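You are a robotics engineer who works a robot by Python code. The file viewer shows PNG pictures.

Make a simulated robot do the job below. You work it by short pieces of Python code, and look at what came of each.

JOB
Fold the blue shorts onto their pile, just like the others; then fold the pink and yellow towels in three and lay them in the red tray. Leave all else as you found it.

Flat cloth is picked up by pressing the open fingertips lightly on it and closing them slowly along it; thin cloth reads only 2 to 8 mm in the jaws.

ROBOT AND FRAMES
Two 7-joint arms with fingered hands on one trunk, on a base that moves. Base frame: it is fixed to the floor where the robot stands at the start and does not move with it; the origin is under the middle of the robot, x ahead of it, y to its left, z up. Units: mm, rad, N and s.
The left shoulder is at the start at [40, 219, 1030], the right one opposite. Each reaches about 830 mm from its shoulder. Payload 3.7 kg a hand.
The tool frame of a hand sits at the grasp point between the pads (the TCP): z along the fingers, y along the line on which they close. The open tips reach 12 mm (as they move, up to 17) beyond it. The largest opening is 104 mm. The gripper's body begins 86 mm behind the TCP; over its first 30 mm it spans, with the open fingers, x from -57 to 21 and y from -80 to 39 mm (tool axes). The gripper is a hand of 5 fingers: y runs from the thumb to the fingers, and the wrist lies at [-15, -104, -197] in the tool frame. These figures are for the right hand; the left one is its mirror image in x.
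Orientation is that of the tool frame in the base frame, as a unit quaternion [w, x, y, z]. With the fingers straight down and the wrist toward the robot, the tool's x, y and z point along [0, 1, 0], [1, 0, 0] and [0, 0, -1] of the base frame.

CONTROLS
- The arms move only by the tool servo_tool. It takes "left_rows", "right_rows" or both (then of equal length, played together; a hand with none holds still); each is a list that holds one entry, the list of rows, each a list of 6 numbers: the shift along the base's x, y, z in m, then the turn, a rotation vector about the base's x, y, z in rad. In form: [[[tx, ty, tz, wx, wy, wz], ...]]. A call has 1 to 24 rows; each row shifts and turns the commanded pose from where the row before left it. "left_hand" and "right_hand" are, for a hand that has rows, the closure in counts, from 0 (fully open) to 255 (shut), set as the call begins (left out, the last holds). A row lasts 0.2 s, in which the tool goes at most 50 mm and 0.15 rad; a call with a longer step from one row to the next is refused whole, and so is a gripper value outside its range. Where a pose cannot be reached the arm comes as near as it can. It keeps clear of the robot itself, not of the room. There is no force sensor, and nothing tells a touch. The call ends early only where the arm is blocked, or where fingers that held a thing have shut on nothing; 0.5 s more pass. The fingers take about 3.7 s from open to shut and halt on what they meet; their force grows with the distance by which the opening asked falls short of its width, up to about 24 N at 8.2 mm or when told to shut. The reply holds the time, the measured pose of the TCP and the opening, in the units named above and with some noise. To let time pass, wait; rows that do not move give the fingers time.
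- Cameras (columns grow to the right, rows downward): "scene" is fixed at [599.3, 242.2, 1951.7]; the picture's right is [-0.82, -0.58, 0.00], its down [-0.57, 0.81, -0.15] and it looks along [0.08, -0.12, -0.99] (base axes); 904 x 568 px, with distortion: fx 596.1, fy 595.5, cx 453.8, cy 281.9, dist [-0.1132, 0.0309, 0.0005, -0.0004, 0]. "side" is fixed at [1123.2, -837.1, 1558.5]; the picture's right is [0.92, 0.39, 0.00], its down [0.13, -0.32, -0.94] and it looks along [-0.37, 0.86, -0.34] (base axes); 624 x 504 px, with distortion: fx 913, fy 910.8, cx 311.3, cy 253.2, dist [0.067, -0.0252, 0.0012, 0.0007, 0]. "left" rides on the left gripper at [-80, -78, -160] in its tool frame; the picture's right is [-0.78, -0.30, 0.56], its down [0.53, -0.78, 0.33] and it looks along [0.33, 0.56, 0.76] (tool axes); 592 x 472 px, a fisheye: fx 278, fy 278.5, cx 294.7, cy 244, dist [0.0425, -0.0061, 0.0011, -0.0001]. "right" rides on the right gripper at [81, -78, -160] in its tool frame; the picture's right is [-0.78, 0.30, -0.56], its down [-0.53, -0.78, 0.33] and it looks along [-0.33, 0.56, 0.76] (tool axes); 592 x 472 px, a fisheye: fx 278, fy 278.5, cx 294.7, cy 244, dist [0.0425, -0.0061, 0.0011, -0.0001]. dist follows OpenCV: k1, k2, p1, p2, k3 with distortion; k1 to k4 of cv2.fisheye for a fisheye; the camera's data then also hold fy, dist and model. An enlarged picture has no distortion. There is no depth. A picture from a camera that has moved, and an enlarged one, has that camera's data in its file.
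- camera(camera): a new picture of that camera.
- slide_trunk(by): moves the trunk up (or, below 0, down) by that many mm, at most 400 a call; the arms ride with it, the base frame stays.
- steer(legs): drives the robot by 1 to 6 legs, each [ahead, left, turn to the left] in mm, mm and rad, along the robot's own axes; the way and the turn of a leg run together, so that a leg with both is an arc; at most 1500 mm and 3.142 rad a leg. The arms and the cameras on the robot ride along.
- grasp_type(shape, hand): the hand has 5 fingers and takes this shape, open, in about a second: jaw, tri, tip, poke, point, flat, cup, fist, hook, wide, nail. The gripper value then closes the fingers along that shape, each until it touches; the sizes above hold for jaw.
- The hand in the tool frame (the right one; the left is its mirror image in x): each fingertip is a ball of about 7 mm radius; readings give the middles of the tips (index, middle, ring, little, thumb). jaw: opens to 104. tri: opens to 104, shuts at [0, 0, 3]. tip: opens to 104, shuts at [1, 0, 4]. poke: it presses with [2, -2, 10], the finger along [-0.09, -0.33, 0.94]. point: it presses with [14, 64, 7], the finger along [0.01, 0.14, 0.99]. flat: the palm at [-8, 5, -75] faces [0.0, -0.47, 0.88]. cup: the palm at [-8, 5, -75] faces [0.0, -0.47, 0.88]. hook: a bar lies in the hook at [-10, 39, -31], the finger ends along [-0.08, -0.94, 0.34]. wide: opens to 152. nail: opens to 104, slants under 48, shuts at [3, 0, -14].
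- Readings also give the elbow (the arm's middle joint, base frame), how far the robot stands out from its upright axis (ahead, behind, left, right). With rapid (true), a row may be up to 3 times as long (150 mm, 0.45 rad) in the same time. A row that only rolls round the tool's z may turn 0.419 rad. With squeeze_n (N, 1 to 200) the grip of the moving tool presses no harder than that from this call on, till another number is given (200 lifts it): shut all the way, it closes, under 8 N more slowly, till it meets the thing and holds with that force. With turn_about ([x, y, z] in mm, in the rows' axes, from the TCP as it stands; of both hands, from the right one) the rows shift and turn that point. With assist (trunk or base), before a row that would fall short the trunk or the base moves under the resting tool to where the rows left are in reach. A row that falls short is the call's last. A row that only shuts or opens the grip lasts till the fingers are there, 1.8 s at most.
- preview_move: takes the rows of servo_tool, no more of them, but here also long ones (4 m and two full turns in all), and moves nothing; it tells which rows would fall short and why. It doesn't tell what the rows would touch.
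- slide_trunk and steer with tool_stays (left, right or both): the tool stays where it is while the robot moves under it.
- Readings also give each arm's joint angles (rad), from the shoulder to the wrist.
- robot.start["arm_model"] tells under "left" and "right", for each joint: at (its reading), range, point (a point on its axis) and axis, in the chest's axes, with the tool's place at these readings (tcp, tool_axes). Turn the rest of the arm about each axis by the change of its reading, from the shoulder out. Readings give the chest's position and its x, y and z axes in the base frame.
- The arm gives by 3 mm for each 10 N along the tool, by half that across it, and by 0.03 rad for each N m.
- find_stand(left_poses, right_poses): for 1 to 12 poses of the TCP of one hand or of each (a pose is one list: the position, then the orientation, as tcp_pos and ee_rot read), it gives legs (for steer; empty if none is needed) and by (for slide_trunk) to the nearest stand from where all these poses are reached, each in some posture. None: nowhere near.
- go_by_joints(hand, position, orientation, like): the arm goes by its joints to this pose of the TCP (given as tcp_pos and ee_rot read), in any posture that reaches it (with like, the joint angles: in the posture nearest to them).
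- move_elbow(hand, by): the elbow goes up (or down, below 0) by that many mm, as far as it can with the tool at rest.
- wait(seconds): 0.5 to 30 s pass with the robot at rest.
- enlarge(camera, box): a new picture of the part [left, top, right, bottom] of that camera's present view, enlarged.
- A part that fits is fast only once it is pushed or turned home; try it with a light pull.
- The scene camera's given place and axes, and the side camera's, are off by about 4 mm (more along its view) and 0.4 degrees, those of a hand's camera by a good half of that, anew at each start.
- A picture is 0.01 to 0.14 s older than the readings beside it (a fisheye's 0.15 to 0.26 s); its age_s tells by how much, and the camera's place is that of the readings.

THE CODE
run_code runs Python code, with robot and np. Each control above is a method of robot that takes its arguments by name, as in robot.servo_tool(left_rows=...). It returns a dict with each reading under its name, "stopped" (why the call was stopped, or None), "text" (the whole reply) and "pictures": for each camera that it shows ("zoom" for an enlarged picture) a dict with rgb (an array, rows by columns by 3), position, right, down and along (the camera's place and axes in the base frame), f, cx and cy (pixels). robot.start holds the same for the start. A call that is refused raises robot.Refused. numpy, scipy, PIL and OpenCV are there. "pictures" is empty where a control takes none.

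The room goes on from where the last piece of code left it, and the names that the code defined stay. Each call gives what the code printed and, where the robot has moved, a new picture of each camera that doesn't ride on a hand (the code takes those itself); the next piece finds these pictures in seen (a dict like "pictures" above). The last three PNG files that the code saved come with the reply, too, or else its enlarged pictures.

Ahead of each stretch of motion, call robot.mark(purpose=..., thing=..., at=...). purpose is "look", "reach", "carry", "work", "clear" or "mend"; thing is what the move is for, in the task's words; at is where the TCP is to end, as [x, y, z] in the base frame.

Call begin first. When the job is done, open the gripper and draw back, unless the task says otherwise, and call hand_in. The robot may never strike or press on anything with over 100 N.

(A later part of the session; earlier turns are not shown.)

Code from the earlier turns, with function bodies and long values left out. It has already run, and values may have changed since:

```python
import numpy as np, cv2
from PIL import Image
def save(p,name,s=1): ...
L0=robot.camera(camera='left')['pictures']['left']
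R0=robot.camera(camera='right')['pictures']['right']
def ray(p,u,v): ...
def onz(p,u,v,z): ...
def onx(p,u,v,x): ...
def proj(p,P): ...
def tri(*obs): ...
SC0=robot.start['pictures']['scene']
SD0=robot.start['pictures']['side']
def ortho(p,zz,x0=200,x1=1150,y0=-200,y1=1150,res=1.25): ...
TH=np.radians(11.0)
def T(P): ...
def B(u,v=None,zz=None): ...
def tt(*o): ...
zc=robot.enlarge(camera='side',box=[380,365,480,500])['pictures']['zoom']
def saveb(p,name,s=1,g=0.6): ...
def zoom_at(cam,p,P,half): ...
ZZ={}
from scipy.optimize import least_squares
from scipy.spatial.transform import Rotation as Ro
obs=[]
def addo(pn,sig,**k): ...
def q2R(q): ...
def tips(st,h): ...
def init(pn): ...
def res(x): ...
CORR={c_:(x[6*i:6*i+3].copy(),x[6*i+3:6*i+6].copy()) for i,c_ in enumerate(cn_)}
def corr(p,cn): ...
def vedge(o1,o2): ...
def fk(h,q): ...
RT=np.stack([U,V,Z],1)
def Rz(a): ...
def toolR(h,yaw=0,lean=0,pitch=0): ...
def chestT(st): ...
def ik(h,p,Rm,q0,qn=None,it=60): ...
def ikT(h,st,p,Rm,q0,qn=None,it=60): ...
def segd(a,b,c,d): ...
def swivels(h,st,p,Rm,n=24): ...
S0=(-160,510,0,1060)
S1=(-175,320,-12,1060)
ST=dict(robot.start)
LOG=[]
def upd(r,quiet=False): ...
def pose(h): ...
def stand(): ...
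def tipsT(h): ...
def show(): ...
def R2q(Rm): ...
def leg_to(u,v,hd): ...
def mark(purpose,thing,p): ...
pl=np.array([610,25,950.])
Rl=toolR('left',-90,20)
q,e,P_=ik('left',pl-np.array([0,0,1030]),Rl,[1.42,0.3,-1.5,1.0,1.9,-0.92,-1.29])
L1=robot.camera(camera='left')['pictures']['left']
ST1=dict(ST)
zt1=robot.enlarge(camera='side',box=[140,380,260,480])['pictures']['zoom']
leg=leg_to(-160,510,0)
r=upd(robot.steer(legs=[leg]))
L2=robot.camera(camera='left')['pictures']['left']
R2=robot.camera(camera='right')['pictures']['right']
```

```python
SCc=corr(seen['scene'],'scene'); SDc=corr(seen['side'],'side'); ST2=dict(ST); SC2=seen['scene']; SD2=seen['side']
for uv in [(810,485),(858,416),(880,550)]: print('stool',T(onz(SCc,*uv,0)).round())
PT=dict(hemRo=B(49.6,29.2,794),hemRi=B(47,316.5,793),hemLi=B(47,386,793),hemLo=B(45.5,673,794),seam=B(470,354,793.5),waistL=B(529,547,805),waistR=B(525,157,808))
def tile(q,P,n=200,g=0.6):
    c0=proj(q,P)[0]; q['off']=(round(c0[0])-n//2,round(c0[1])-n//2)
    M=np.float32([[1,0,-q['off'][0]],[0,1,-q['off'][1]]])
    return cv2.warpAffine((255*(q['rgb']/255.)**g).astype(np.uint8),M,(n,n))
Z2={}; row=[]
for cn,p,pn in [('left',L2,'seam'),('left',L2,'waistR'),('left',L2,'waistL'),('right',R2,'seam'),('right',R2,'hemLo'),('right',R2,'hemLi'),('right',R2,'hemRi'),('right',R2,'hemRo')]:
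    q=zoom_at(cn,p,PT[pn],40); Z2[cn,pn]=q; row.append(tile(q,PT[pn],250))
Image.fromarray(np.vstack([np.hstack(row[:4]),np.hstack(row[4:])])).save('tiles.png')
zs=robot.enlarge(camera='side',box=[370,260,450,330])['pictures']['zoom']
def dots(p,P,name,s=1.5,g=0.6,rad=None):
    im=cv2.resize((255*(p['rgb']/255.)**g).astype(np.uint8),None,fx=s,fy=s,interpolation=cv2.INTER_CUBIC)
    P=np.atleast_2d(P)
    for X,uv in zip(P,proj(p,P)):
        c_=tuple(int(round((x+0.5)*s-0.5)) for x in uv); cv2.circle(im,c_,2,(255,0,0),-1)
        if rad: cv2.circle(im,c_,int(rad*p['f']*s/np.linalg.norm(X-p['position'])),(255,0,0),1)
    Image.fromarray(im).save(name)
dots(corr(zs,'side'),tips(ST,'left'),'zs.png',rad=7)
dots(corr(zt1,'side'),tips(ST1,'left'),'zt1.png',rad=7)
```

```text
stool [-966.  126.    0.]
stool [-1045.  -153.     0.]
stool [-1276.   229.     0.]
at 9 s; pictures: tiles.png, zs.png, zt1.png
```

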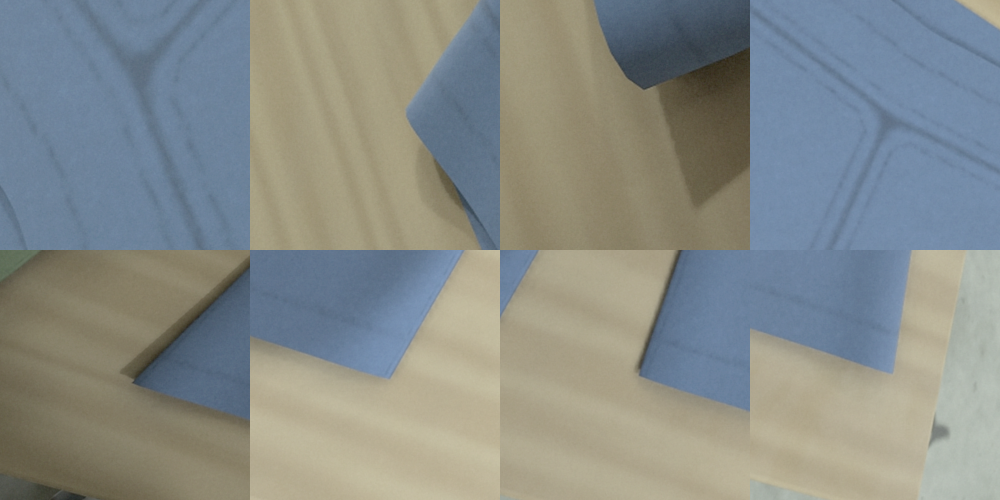

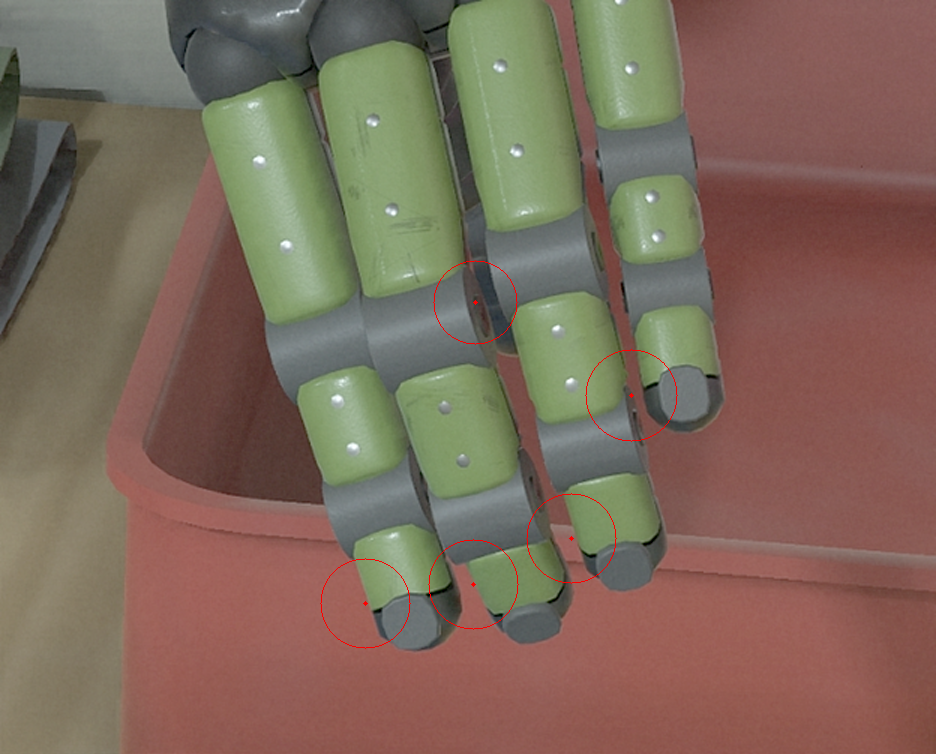

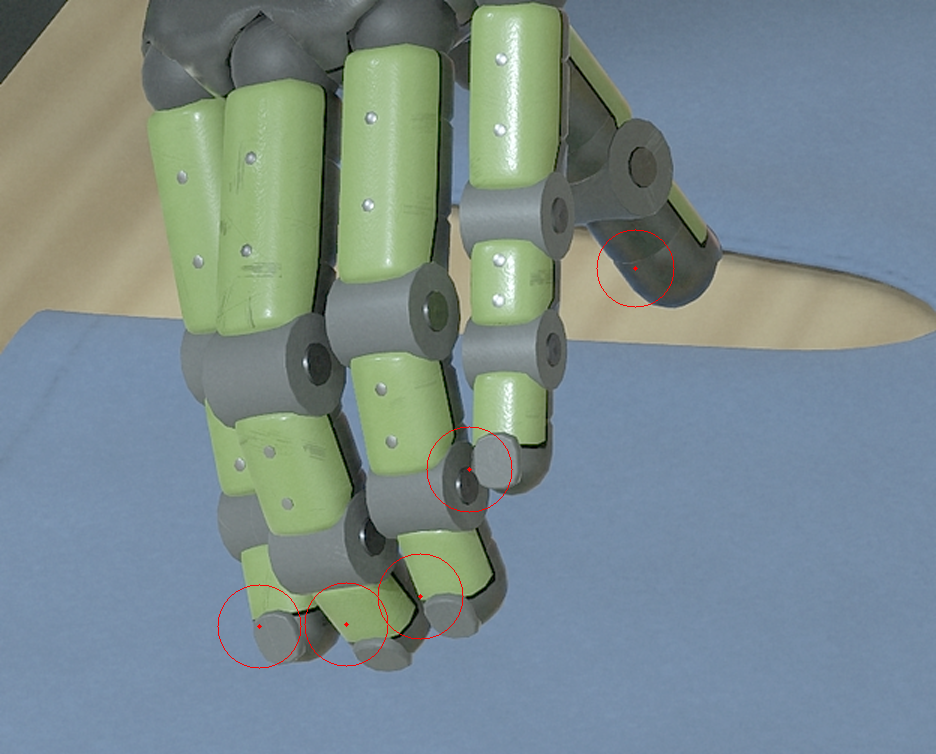

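```python
# general fit: views = (camera name, pose id, picture-with-position, tool rotation)
VIEWS={'scene':('scene',SC0['position'],None,None),'side':('side',SD0['position'],None,None)}
def addview(name,h,p,st): VIEWS[name]=(h,np.array(p['position'],float),q2R(st[h+'_ee_rot']),np.array(st[h+'_tcp_pos'],float))
addview('left','left',L0,robot.start); addview('right','right',R0,robot.start); addview('L1','left',L1,ST1); addview('L2','left',L2,ST2); addview('R2','right',R2,ST2)
OB=list(obs); TIPOB=[]
for (cn,pn),(u,v),vn,sg in [(('left','seam'),(138,72),'L2',.0012),(('left','waistR'),(156,114),'L2',.004),(('left','waistL'),(144,88),'L2',.006),(('right','seam'),(137,128),'R2',.001),(('right','hemLo'),(133,133),'R2',.001),(('right','hemLi'),(140,128),'R2',.001),(('right','hemRi'),(140,125),'R2',.001),(('right','hemRo'),(143,123),'R2',.001)]:
    q=Z2[cn,pn]; OB.append((vn,pn,ray(q,u+q['off'][0],v+q['off'][1])[1],sg))
OB.append(('L1','hemRo',ray(L1,768/1.5-.17,207/1.5-.17)[1],.003)); OB.append(('L1','tcorner',ray(L1,765/1.5-.17,135/1.5-.17)[1],.004)); OB.append(('L2','crotch',ray(L2,674/1.5-.17,95/1.5-.17)[1],.005))
for i,uv in enumerate([(417,606),(527,590),(621,541),(684,390)]): TIPOB.append(('side','L2',tips(ST2,'left')[i],ray(zs,uv[0]/1.5,uv[1]/1.5)[1],.0012))
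for i,uv in enumerate([(295,622),(388,622),(465,592),(510,455),(675,263)]): TIPOB.append(('side','L1',tips(ST1,'left')[i],ray(zt1,uv[0]/1.5,uv[1]/1.5)[1],.0012))
def fit(extra=None,verbose=True):
    global PAR,PTS,ZFIT
    names=sorted({o[1] for o in OB}); blocks=['scene','side','mleft','mright','bleft','bright']+['p'+k for k,v in VIEWS.items() if v[2] is not None]
    nb=6*len(blocks); bi={k:6*i for i,k in enumerate(blocks)}
    sig={'scene':(4,.35),'side':(4,.35),'mleft':(1.8,.22),'mright':(1.8,.22),'bleft':(2,.15),'bright':(2,.15)}
    def init(pn):
        A=np.zeros((3,3)); bb=np.zeros(3)
        for c_,p_,d,_ in OB:
            if p_==pn: M=np.eye(3)-np.outer(d,d); A+=M; bb+=M@VIEWS[c_][1]
        return np.linalg.solve(A,bb)
    x0=np.concatenate([np.zeros(nb)]+[init(n) for n in names]+[[790]])
    def blk(x,k): return x[bi[k]:bi[k]+3],x[bi[k]+3:bi[k]+6]
    def toolerr(x,vn):
        h=VIEWS[vn][0]; return blk(x,'b'+h)[0]+blk(x,'p'+vn)[0],blk(x,'b'+h)[1]+blk(x,'p'+vn)[1]
    def cam(x,vn):
        h,pos,Rt,tcp=VIEWS[vn]
        if Rt is None: t,w=blk(x,h); return pos+t,w
        t,w=toolerr(x,vn); mt,mw=blk(x,'m'+h); return pos+t+np.cross(w,pos-tcp)+Rt@mt,w+Rt@mw
    def res(x):
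        r=[]; P={n:x[nb+3*i:nb+3+3*i] for i,n in enumerate(names)}; zt=x[-1]
        for k in blocks:
            s1,s2=sig.get(k,(2,.22)); r+=list(blk(x,k)[0]/s1)+list(blk(x,k)[1]/np.radians(s2))
        C={vn:cam(x,vn) for vn in VIEWS}
        for vn,p_,d,sg in OB:
            o,w=C[vn]; e=P[p_]-o; r+=list(np.cross(d+np.cross(w,d),e/np.linalg.norm(e))/sg)
        for vn,pv,X,d,sg in TIPOB:
            o,w=C[vn]; e=X+toolerr(x,pv)[0]-o; r+=list(np.cross(d+np.cross(w,d),e/np.linalg.norm(e))/sg)
        for n in ['hemRo','hemRi','hemLi','hemLo','seam']: r.append((P[n][2]-zt-4)/1.5)
        for n in ['tcorner','tcL']: r.append((P[n][2]-zt+1)/2)
        r.append((P['strutL'][0]-P['strutR'][0])/4); r.append((P['strutL'][1]+P['strutR'][1])/5); r.append((P['strutL'][2]-P['strutR'][2])/5)
        if extra: r+=extra(P,zt)
        return np.array(r)
    sol=least_squares(res,x0,loss='soft_l1',x_scale='jac'); x=sol.x
    PAR={k:tuple(a_.copy() for a_ in blk(x,k)) for k in blocks}; PTS={n:T(x[nb+3*i:nb+3+3*i]) for i,n in enumerate(names)}; ZFIT=x[-1]
    CORR['scene']=PAR['scene']; CORR['side']=PAR['side']
    print('cost',round(sol.cost,1),'zt',round(x[-1],1),'sd',np.sqrt(np.linalg.inv(sol.jac.T@sol.jac)[-1,-1]).round(1))
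    if verbose:
        for k in blocks: print(k,PAR[k][0].round(1),np.degrees(PAR[k][1]).round(2))
        for n in names: print(n,PTS[n].round(1))
fit()
```

```text
cost 26.0 zt 794.6 sd 3.5
scene [ 0.4 -1.7 -5.3] [-0.25  0.12  0.15]
side [-5.   1.8 -1.9] [-0.02 -0.01 -0.16]
mleft [-0.1 -1.2 -0.8] [-0.14  0.01 -0.27]
mright [-0.4  0.1  0.3] [0.17 0.06 0.32]
bleft [0.6 0.7 2.8] [ 0.01 -0.06  0.08]
bright [ 0.1 -0.5 -0.4] [ 0.03  0.09 -0.1 ]
pleft [-2.7 -0.2  2.2] [ 0.03 -0.24  0.07]
pright [ 0.5 -1.1 -0.2] [-0.06  0.21 -0.17]
pL1 [ 1.9 -0.4  1.4] [-0.06  0.01  0.07]
pL2 [ 0.9  1.4 -1.1] [0.04 0.03 0.02]
pR2 [-0.4  0.4 -0.2] [ 0.16  0.01 -0.04]
crotch [233.4 350.3 796.8]
estop [-414.5  339.4  241.3]
gf1 [ 30.9 759.5 820.2]
gf2 [  31.3 1035.5  820.6]
gw1 [299.4 851.3 814.7]
gw2 [ 298.  1045.2  815.7]
hemLi [ 44.6 383.6 797.5]
hemLo [ 42.8 669.  799.6]
hemRi [ 44.6 314.7 797.6]
hemRo [ 46.6  29.3 800. ]
panel [-252.7  203.2  936. ]
pbotR [576.6 392.4 982. ]
seam [463.5 351.3 798.5]
strutL [-212.1  278.7  264.3]
strutR [-275.5  -43.8  264.6]
tcL [  -7.3 1082.2  793.5]
tcorner [ -3.5  -6.2 793.3]
waistL [524.7 544.9 806.4]
waistR [524.1 155.3 804.2]
ybotR [576.   71.4 991.3]
at 9 s; pictures: none, as the robot has not moved
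```

```python
from scipy.interpolate import PchipInterpolator, CubicSpline
from scipy.spatial.transform import Slerp
CMD={}
def sync(*hs):
    for h in hs or ('left','right'): CMD[h]=pose(h)
def curve(h,keys,n,ease=True):
    """keys: list of (pos,R or None); smooth path from the commanded pose through them"""
    Ps=[CMD[h][0]]; Rs=[CMD[h][1]]
    for p,Rm in keys: Ps.append(np.array(p,float) if p is not None else Ps[-1]); Rs.append(Rm if Rm is not None else Rs[-1])
    Ps=np.array(Ps); rot=Ro.from_matrix(np.array(Rs))
    d=np.maximum(np.linalg.norm(np.diff(Ps,axis=0),axis=1),250*(rot[1:]*rot[:-1].inv()).magnitude())+1e-6
    t=np.r_[0,np.cumsum(d)]/d.sum(); s_=np.arange(1,n+1)/n
    if ease: s_=0.5*s_+0.5*(0.5-0.5*np.cos(np.pi*s_))
    s_=np.clip(s_,0,t[-1])
    return list(zip(PchipInterpolator(t,Ps)(s_),Slerp(t,rot)(s_).as_matrix()))
def torows(h,path):
    p0,R0_=CMD[h]; rows=[]
    for p,Rm in path:
        rows.append([float(x) for x in np.r_[RT@(p-p0)/1000,RT@Ro.from_matrix(Rm@R0_.T).as_rotvec()]]); p0,R0_=p,Rm
    return rows
def play(left=None,right=None,preview=False,quiet=False,**kw):
    args={}
    for h,path in(('left',left),('right',right)):
        if path is not None:
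            rows=torows(h,path); args[h+'_rows']=[rows]; A=np.array(rows)
            assert np.linalg.norm(A[:,:3],axis=1).max()<0.0501 and np.linalg.norm(A[:,3:],axis=1).max()<0.1501,(h,np.linalg.norm(A[:,:3],axis=1).max(),np.linalg.norm(A[:,3:],axis=1).max())
    if preview:
        r=robot.preview_move(**args); print(r['text']); return r
    r=upd(robot.servo_tool(**args,**kw),quiet)
    for h,path in(('left',left),('right',right)):
        if path is not None:
            CMD[h]=path[-1]
            if not quiet: print('   ',h,'off cmd',(pose(h)[0]-CMD[h][0]).round(1),np.degrees(Ro.from_matrix(pose(h)[1]@CMD[h][1].T).as_rotvec()).round(1))
    if r.get('stopped'): sync()
    return r
sync()
pl=curve('left',[((496,530,900),None),((498,528,850),toolR('left',-90,20))],18)
pr=curve('right',[((130,560,1050),toolR('right',55)),((82,645,900),toolR('right',88)),((80,648,850),toolR('right',90))],18)
r=play(pl,pr,preview=True)
```

```text
every row is in reach
left fingertips at the last pose, as now bent (base frame): [[780.0, 486.0, 845.0], [796.0, 488.0, 850.0], [811.0, 490.0, 860.0], [818.0, 494.0, 883.0], [763.0, 602.0, 848.0]]
right fingertips at the last pose, as now bent (base frame): [[321.0, 637.0, 848.0], [338.0, 641.0, 847.0], [355.0, 645.0, 851.0], [370.0, 646.0, 870.0], [350.0, 523.0, 849.0]]
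at 9 s; pictures: scene, side
```

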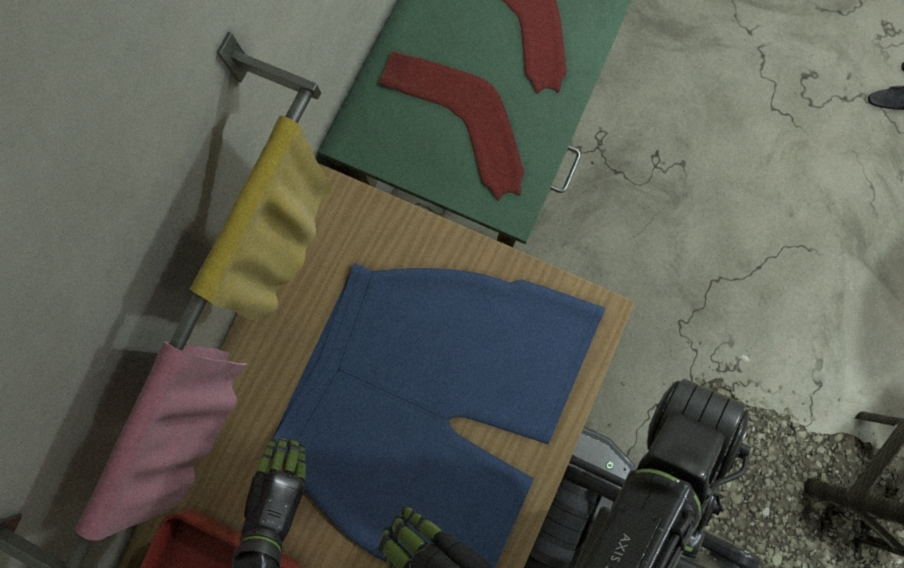

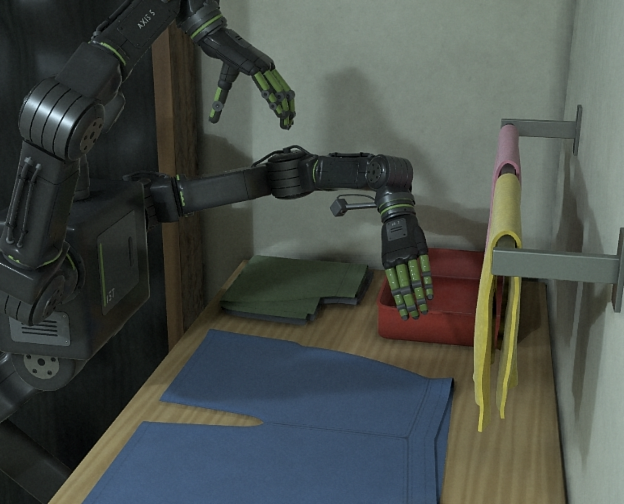

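```python
mark('reach','blue shorts',(80,648,805))
r=play(pl,pr,left_hand=130,right_hand=130)
print(ST['left_fingertips'],ST['right_fingertips'])
def handcorr(p,h):
    q=dict(p); Rt=q2R(ST[h+'_ee_rot']); mt,mw=PAR['m'+h]; Rr=Ro.from_rotvec(Rt@mw)
    q['position']=np.array(p['position'])+Rt@mt
    for k in ('right','down','along'): q[k]=Rr.apply(np.array(p[k]))
    return q
def hc(h,box=None):
    p=robot.camera(camera=h)['pictures'][h] if box is None else robot.enlarge(camera=h,box=box)['pictures']['zoom']
    return handcorr(p,h)
L3=hc('left',[200,160,420,420]); R3=hc('right',[172,160,392,420]); ST3=dict(ST)
dots(L3,np.vstack([tips(ST,'left'),B(PTS['waistL'])]),'l3.png',rad=7); dots(R3,np.vstack([tips(ST,'right'),B(PTS['hemLo'])]),'r3.png',rad=7)
```

```text
t 13.9 stand [-1.6670e+02  5.0730e+02  1.0000e-01  1.0294e+03]
  left tcp [498.4 527.7 850. ] w 50.4 elbow [ 187.  776. 1025.] q [ 1.55  0.21 -1.45  0.8   1.9  -1.04 -1.22]
  right tcp [ 78.  647.4 851.7] w 50.4 elbow [ 179.  273. 1122.] q [ 1.87  0.12 -1.74  2.12  1.43 -0.73  0.58]
    left off cmd [ 0.4 -0.3  0. ] [-0.2 -0.   0. ]
    right off cmd [-2.  -0.6  1.7] [-0.1  0.2 -0.1]
[[-6.0, 32.8, 3.8], [11.1, 32.7, 4.2], [26.9, 32.6, 0.7], [43.2, 35.0, -12.4], [0.3, -32.9, 2.4]] [[6.5, 32.8, 4.3], [-11.9, 31.9, 3.7], [-26.9, 33.8, -0.1], [-41.5, 35.0, -11.7], [0.1, -34.3, 3.5]]
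at 14 s; pictures: scene, side, l3.png, r3.png
```

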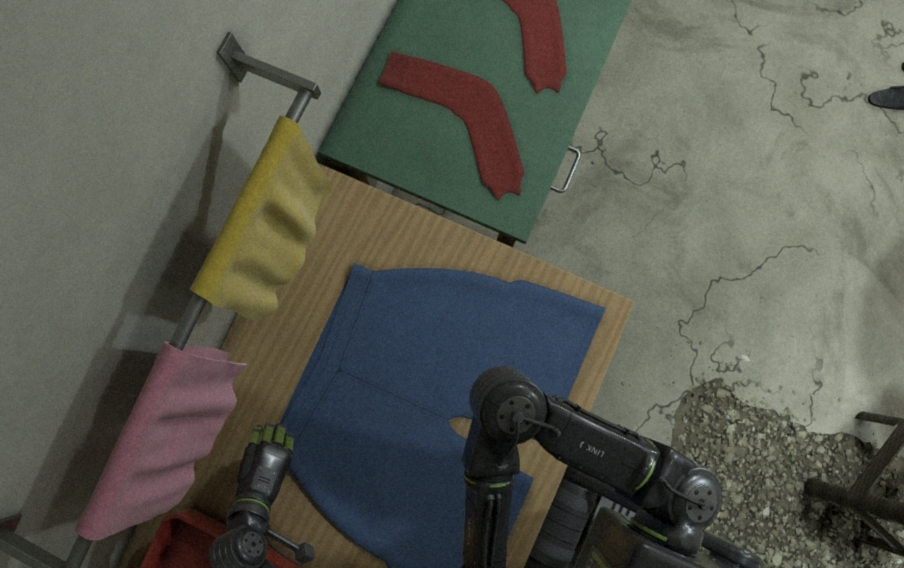

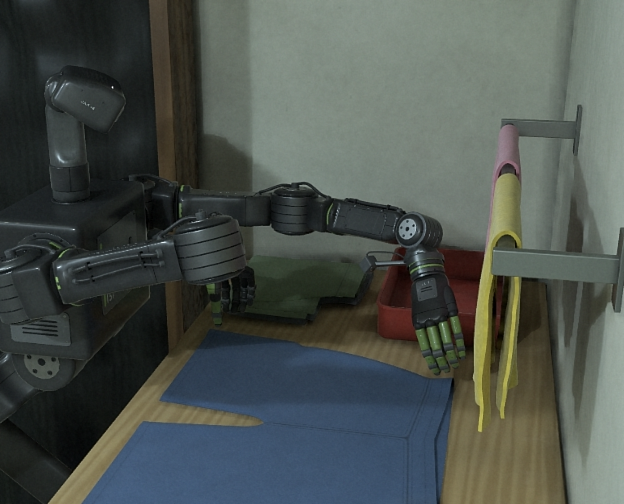

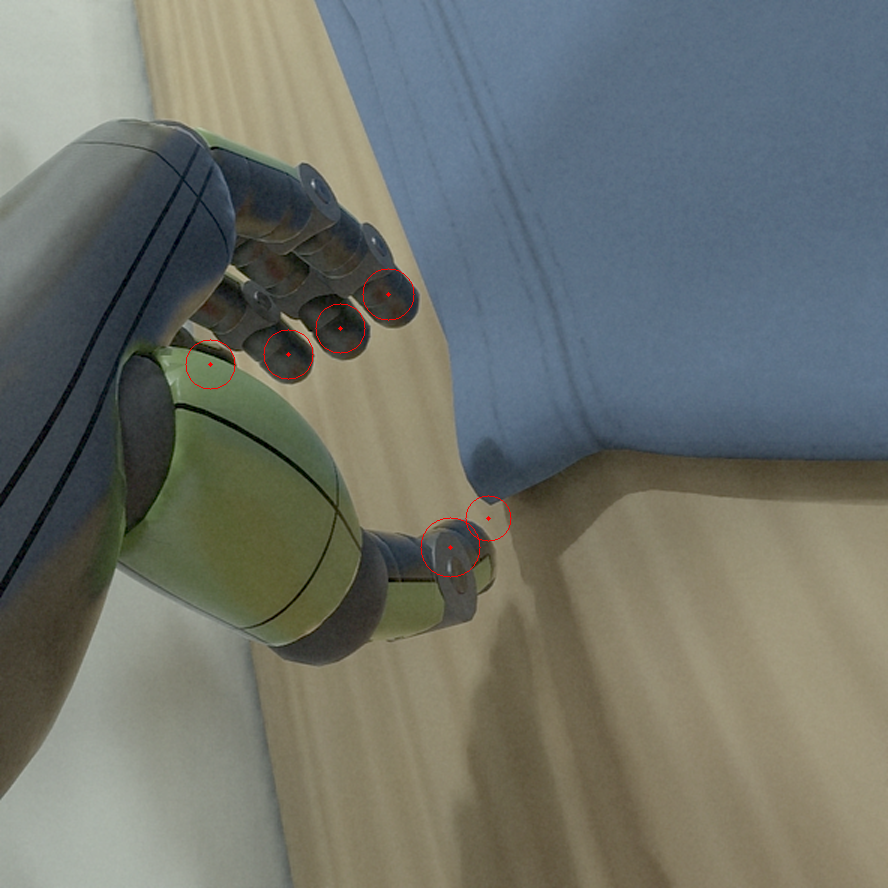

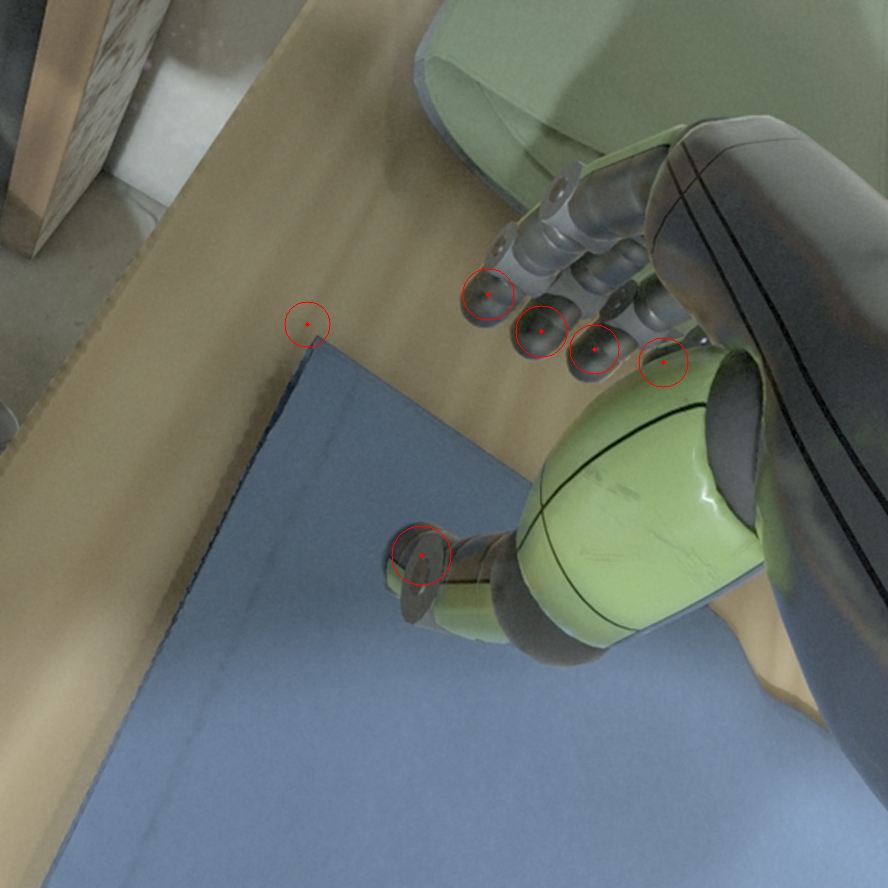

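```python
def pz(p,u,v,zz,s=1.5): return T(onz(p,(u+.5)/s-.5,(v+.5)/s-.5,zz)).round(1)
for zz in (800,806,812):
    print(zz,'waist corner',pz(L3,492,503,zz),'band seam at edge',pz(L3,605,449,zz),'edge',pz(L3,750,458,zz))
for zz in (795,799):
    print(zz,'hem corner',pz(R3,317,337,zz),'edge',pz(R3,530,483,zz),pz(R3,712,605,zz),'hem',pz(R3,42,887,zz))
print(tt((L3,492/1.5,503/1.5),(corr(zc,'side'),598/1.5,73/1.5)))
print(tt((L3,605/1.5,449/1.5),(corr(zc,'side'),465/1.5,73/1.5)))
q=corr(ZZ['side','hemLo'],'side'); print(tt((R3,317/1.5,337/1.5),(q,70+q['off'][0],72+q['off'][1])))
print(tipsT('left').round(1)); print(tipsT('right').round(1))
```

```text
800 waist corner [527.3 539.4 800. ] band seam at edge [484.3 545.2 800. ] edge [451.6 564.8 800. ]
806 waist corner [521.8 541.7 806. ] band seam at edge [480.2 547.3 806. ] edge [448.7 566.2 806. ]
812 waist corner [516.3 544.1 812. ] band seam at edge [476.2 549.5 812. ] edge [445.8 567.7 812. ]
795 hem corner [ 48.1 669.3 795. ] edge [132.  662.6 795. ] [218.5 656.5 795. ] hem [ 47.7 535.1 795. ]
799 hem corner [ 47.2 667.5 799. ] edge [129.6 660.9 799. ] [214.5 654.9 799. ] hem [ 46.8 535.8 799. ]
(array([521., 543., 809.]), [1.5, 1.5])
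(array([482., 547., 804.]), [0.2, 0.2])
(array([ 44., 664., 804.]), [2.2, 2.2])
[[494.1 494.9 844.5]
 [510.3 495.  850. ]
 [524.  495.1 858.7]
 [534.8 492.8 876.6]
 [499.5 560.6 847.7]]
[[ 71.5 680.2 847.4]
 [ 89.9 679.3 847.9]
 [104.9 681.2 851.6]
 [119.6 682.4 863.2]
 [ 77.8 613.1 848.3]]
at 14 s; pictures: none, as the robot has not moved
```

```python
def avg(n=8):
    rs=[robot.camera(camera='side') for i in range(n)]
    if 'left_tcp_pos' not in rs[0]: print('no readings',rs[0].keys()); return
    out={}
    for h in('left','right'):
        P=np.array([T(r[h+'_tcp_pos']) for r in rs]); F=np.array([r[h+'_fingertips'] for r in rs])
        print(h,'off',(P.mean(0)-CMD[h][0]).round(2),'sd',P.std(0).round(2),'tips',F.mean(0)[[0,1,4]].round(1).tolist())
pl=curve('left',[((497,523,810),toolR('left',-90,20,4))],6)
pr=curve('right',[((82,644,807),toolR('right',90,0,-1))],6)
r=play(pl,pr); avg()
print(tipsT('left').round(1)); print(tipsT('right').round(1))
L4=hc('left',[230,190,400,380]); R4=hc('right',[192,190,362,380])
saveb(L4,'l3.png',1.3); saveb(R4,'r3.png',1.3)
zs=robot.enlarge(camera='side',box=[400,340,480,420])['pictures']['zoom']; saveb(zs,'zs.png',1.3)
```

```text
t 15.6 stand [-1.6670e+02  5.0730e+02  1.0000e-01  1.0305e+03]
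  left tcp [496.4 521.8 810.5] w 50.4 elbow [ 184.  781. 1000.] q [ 1.46  0.23 -1.46  0.82  1.95 -0.94 -1.28]
  right tcp [ 80.2 644.9 814.2] w 50.8 elbow [ 185.  278. 1101.] q [ 1.81  0.1  -1.82  2.12  1.29 -0.7   0.63]
    left off cmd [-0.6 -1.2  0.5] [ 0.2 -0.1 -0.1]
    right off cmd [-1.8  0.9  7.2] [ 0.4  0.1 -0.1]
no readings dict_keys(['stopped', 'text', 'taken', 'pictures'])
[[492.  488.7 807.1]
 [508.2 489.1 812.5]
 [521.8 489.8 821.2]
 [532.6 488.5 839.3]
 [497.6 554.5 806.2]]
[[ 73.8 677.7 809.6]
 [ 92.2 676.8 810.2]
 [107.2 678.7 813.9]
 [121.8 680.  825.5]
 [ 80.1 610.6 811. ]]
at 16 s; pictures: scene, side, l3.png, r3.png, zs.png
```

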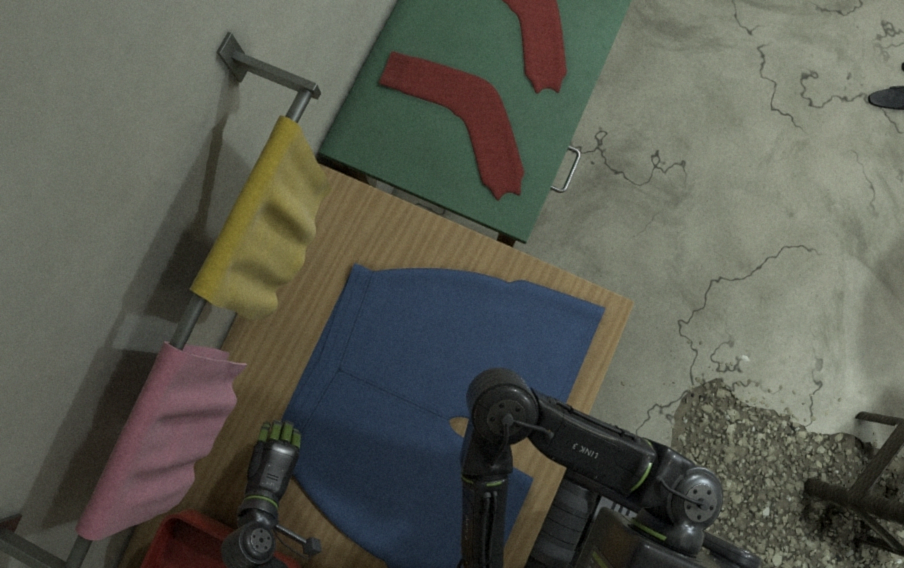

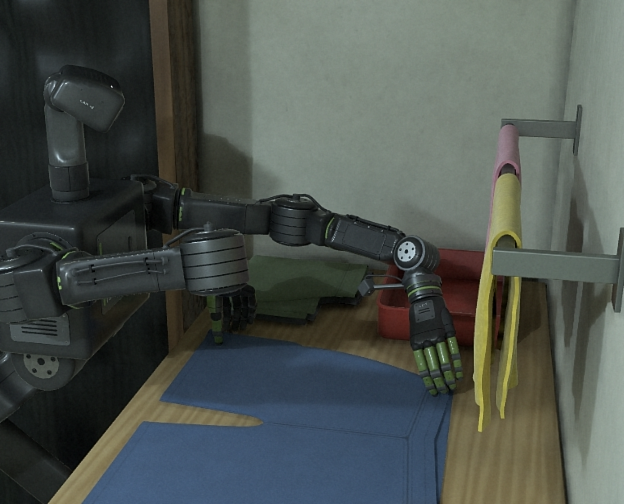

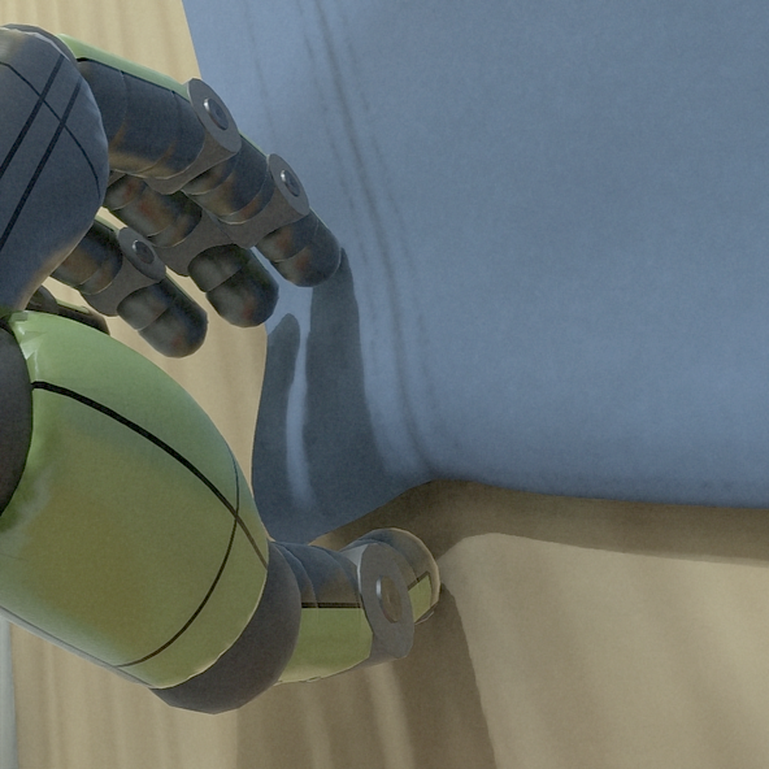

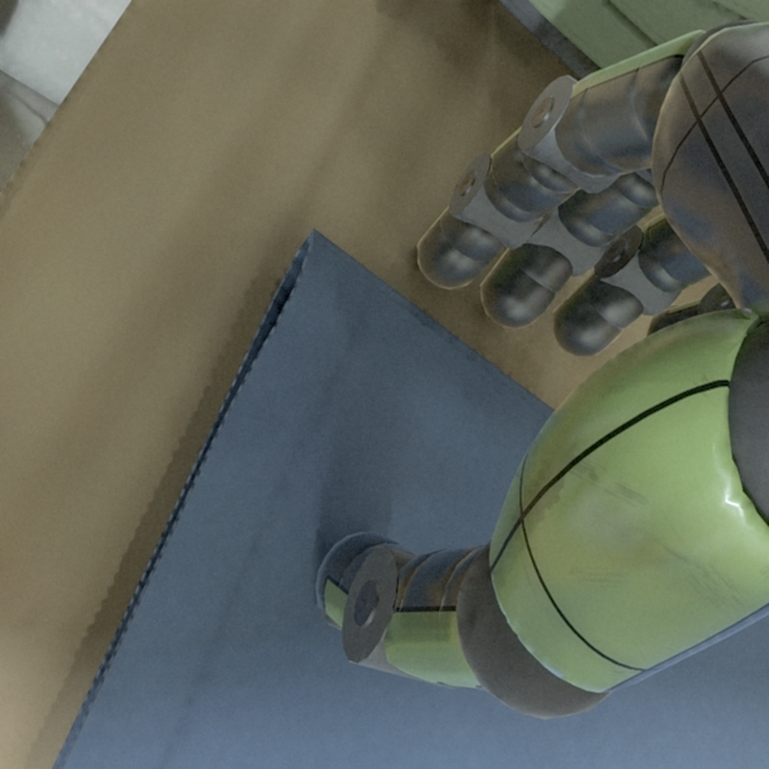

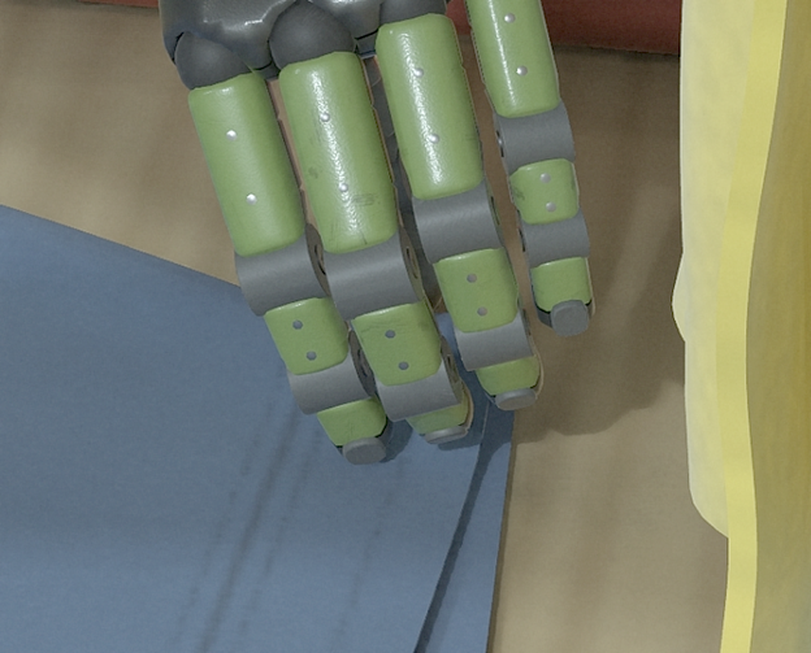

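```python
pl=curve('left',[((497,523,808),None)],2)
pr=curve('right',[((82,644,810.5),None)],2)
r=play(pl,pr)
print(tipsT('left').round(1)); print(tipsT('right').round(1))
L4=hc('left',[230,190,400,380]); R4=hc('right',[192,190,362,380])
saveb(L4,'l3.png',1.0); saveb(R4,'r3.png',1.0)
```

```text
t 16.5 stand [-1.6670e+02  5.0730e+02  1.0000e-01  1.0303e+03]
  left tcp [496.3 522.  810. ] w 50.8 elbow [ 184.  781. 1000.] q [ 1.46  0.23 -1.46  0.82  1.95 -0.94 -1.28]
  right tcp [ 80.1 644.1 814.6] w 51.2 elbow [ 185.  278. 1102.] q [ 1.81  0.1  -1.82  2.12  1.3  -0.7   0.62]
    left off cmd [-0.7 -1.   2. ] [ 0.2 -0.1 -0.1]
    right off cmd [-1.9  0.1  4.1] [ 0.1 -0.  -0.1]
[[491.9 488.9 806.6]
 [508.1 489.3 812. ]
 [521.7 490.  820.7]
 [532.5 488.7 838.8]
 [498.2 553.8 805.1]]
[[ 73.8 677.2 809.9]
 [ 90.2 676.8 809.9]
 [107.  677.8 814.2]
 [121.6 679.2 825.8]
 [ 79.8 611.1 812.5]]
at 17 s; pictures: scene, side, l3.png, r3.png
```

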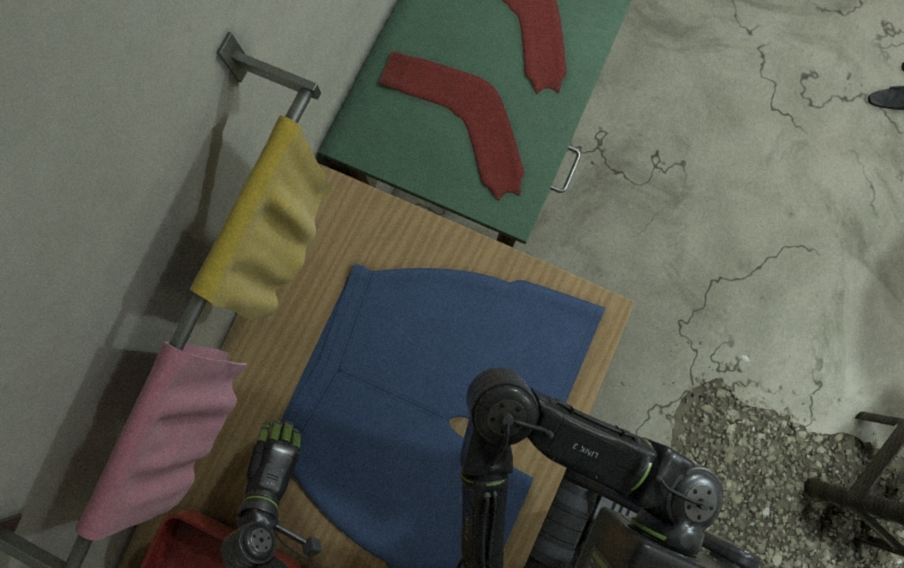

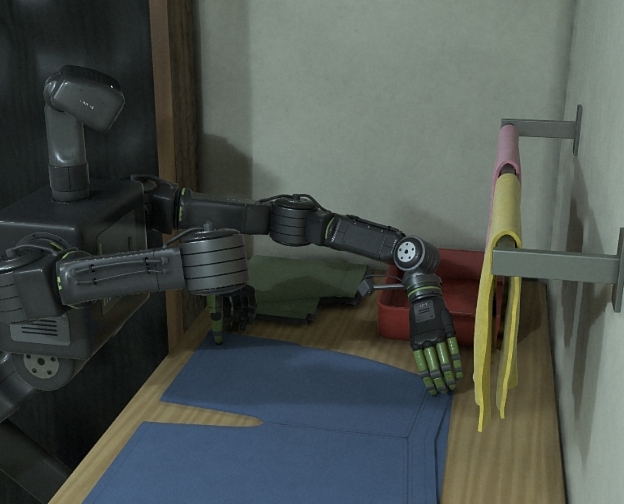

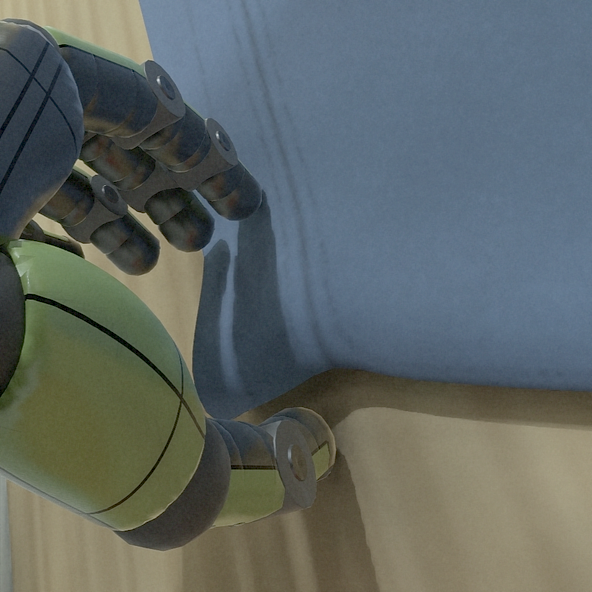

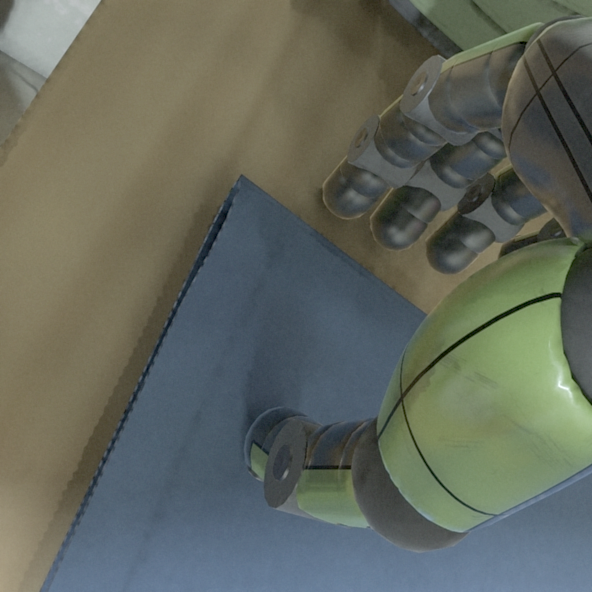

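```python
def hold(h,n): return [CMD[h]]*n
def line(h,dp,n,tail=0,Rm=None):
    p=curve(h,[(CMD[h][0]+np.array(dp,float),Rm)],n,ease=False); return p+[p[-1]]*tail
pl=line('left',(0,-21,0),8,3); pr=line('right',(0,-21,0.5),8,3)
r=play(pl,pr,left_hand=255,right_hand=255)
print(ST['left_fingertips'],ST['right_fingertips'])
L4=hc('left',[230,190,400,380]); R4=hc('right',[192,190,362,380])
saveb(L4,'l3.png',1.3); saveb(R4,'r3.png',1.3)
zs=robot.enlarge(camera='side',box=[400,340,480,420])['pictures']['zoom']; saveb(zs,'zs.png',1.3)
```

```text
t 19.2 stand [-1.6670e+02  5.0730e+02  1.0000e-01  1.0303e+03]
  left tcp [496.7 499.5 810.8] w 0.0 elbow [ 187.  764. 1000.] q [ 1.46  0.18 -1.46  0.78  1.93 -0.93 -1.26]
  right tcp [ 80.5 622.5 814.9] w 0.0 elbow [ 183.  257. 1103.] q [ 1.82  0.17 -1.83  2.17  1.29 -0.7   0.61]
    left off cmd [-0.3 -2.5  2.8] [-0.  -0.2 -0.2]
    right off cmd [-1.5 -0.5  3.9] [-0.2 -0.  -0.1]
[[-6.1, 3.9, 4.0], [10.9, 4.0, 5.1], [27.5, 0.4, 1.5], [41.5, 1.6, -12.1], [-0.1, -10.5, 4.6]] [[4.8, 2.5, 4.2], [-11.1, 5.0, 5.1], [-28.0, -0.2, -0.2], [-41.9, 2.9, -12.3], [0.1, -11.8, 3.3]]
at 19 s; pictures: scene, side, l3.png, r3.png, zs.png
```

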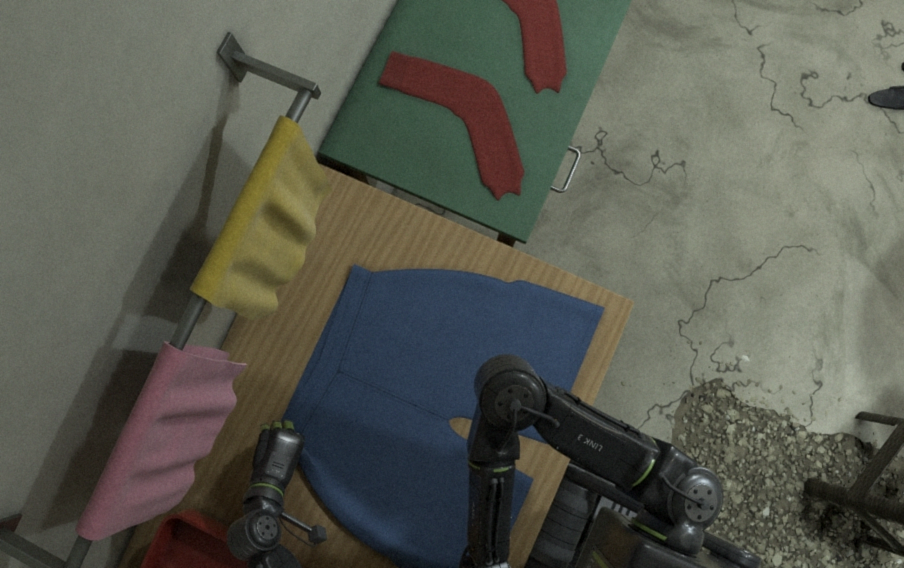

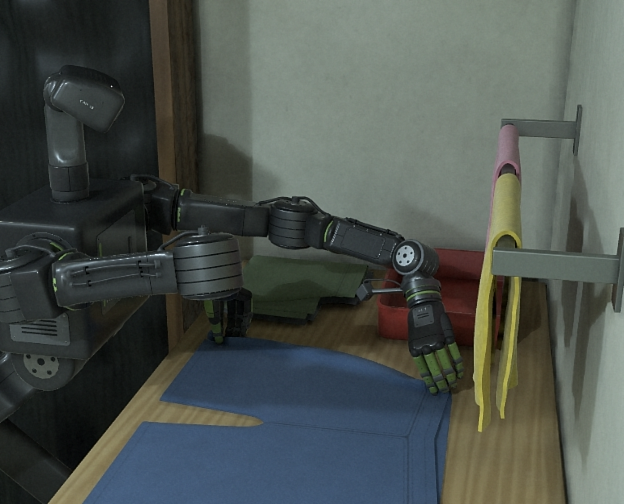

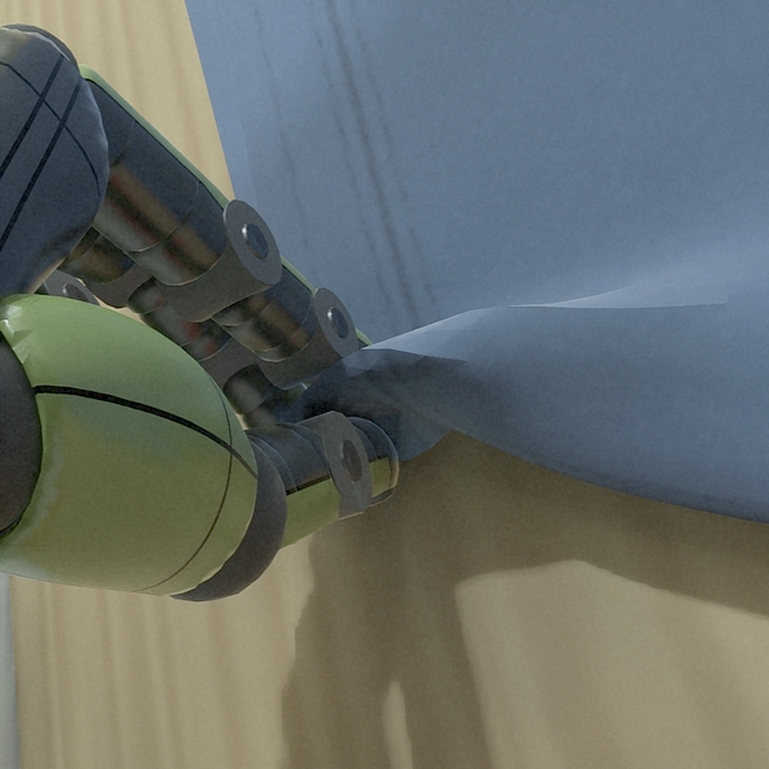

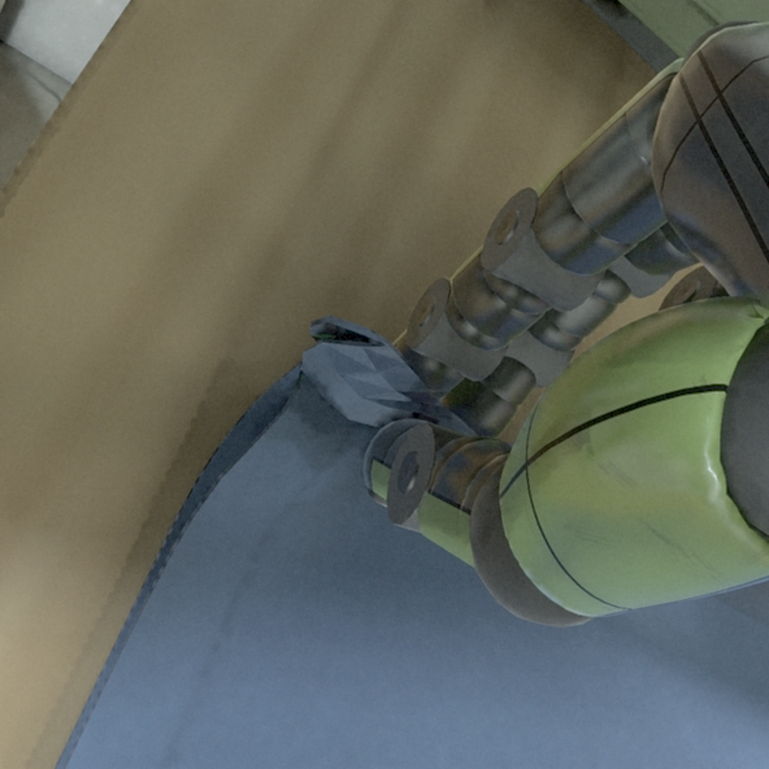

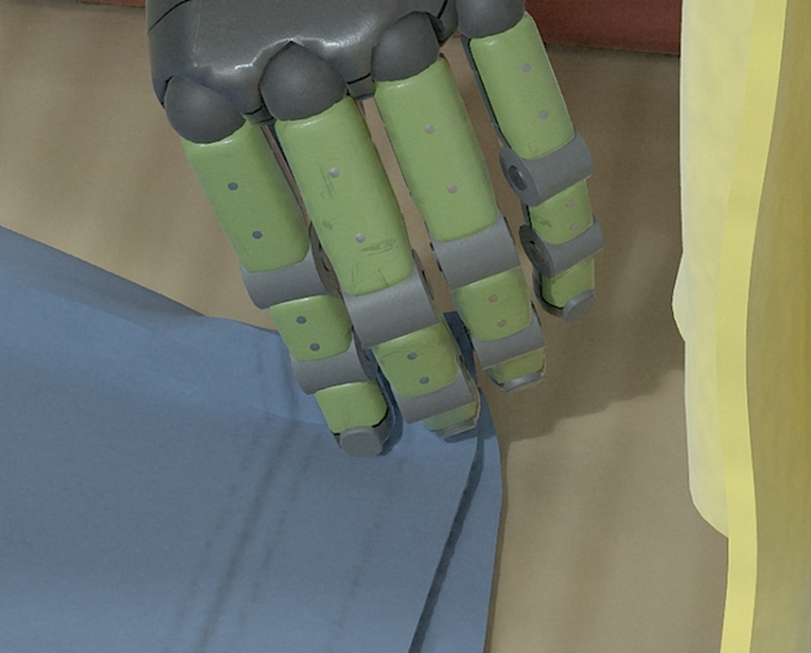

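```python
mark('work','blue shorts',(82,85,825))
pl=curve('left',[((497,495,845),toolR('left',-90,20,0))],5)
pr=curve('right',[((82,612,865),toolR('right',90,0,0))],5)
r=play(pl,pr)
L4=hc('left',[200,160,420,420]); R4=hc('right',[172,160,392,420])
saveb(L4,'l3.png',1.2); saveb(R4,'r3.png',1.2)
zs=robot.enlarge(camera='side',box=[180,290,480,450])['pictures']['zoom']; saveb(zs,'zs.png',1.5)
```

```text
t 21.4 stand [-1.6670e+02  5.0730e+02  1.0000e-01  1.0293e+03]
  left tcp [496.8 493.6 844.8] w 0.0 elbow [ 190.  751. 1025.] q [ 1.55  0.13 -1.48  0.76  1.9  -1.   -1.18]
  right tcp [ 80.5 611.6 866.7] w 0.0 elbow [ 170.  233. 1136.] q [ 1.93  0.24 -1.74  2.21  1.49 -0.72  0.52]
    left off cmd [-0.2 -1.4 -0.2] [-0.1 -0.   0.1]
    right off cmd [-1.5 -0.4  1.7] [ 0.  -0.  -0.1]
at 22 s; pictures: scene, side, l3.png, r3.png, zs.png
```

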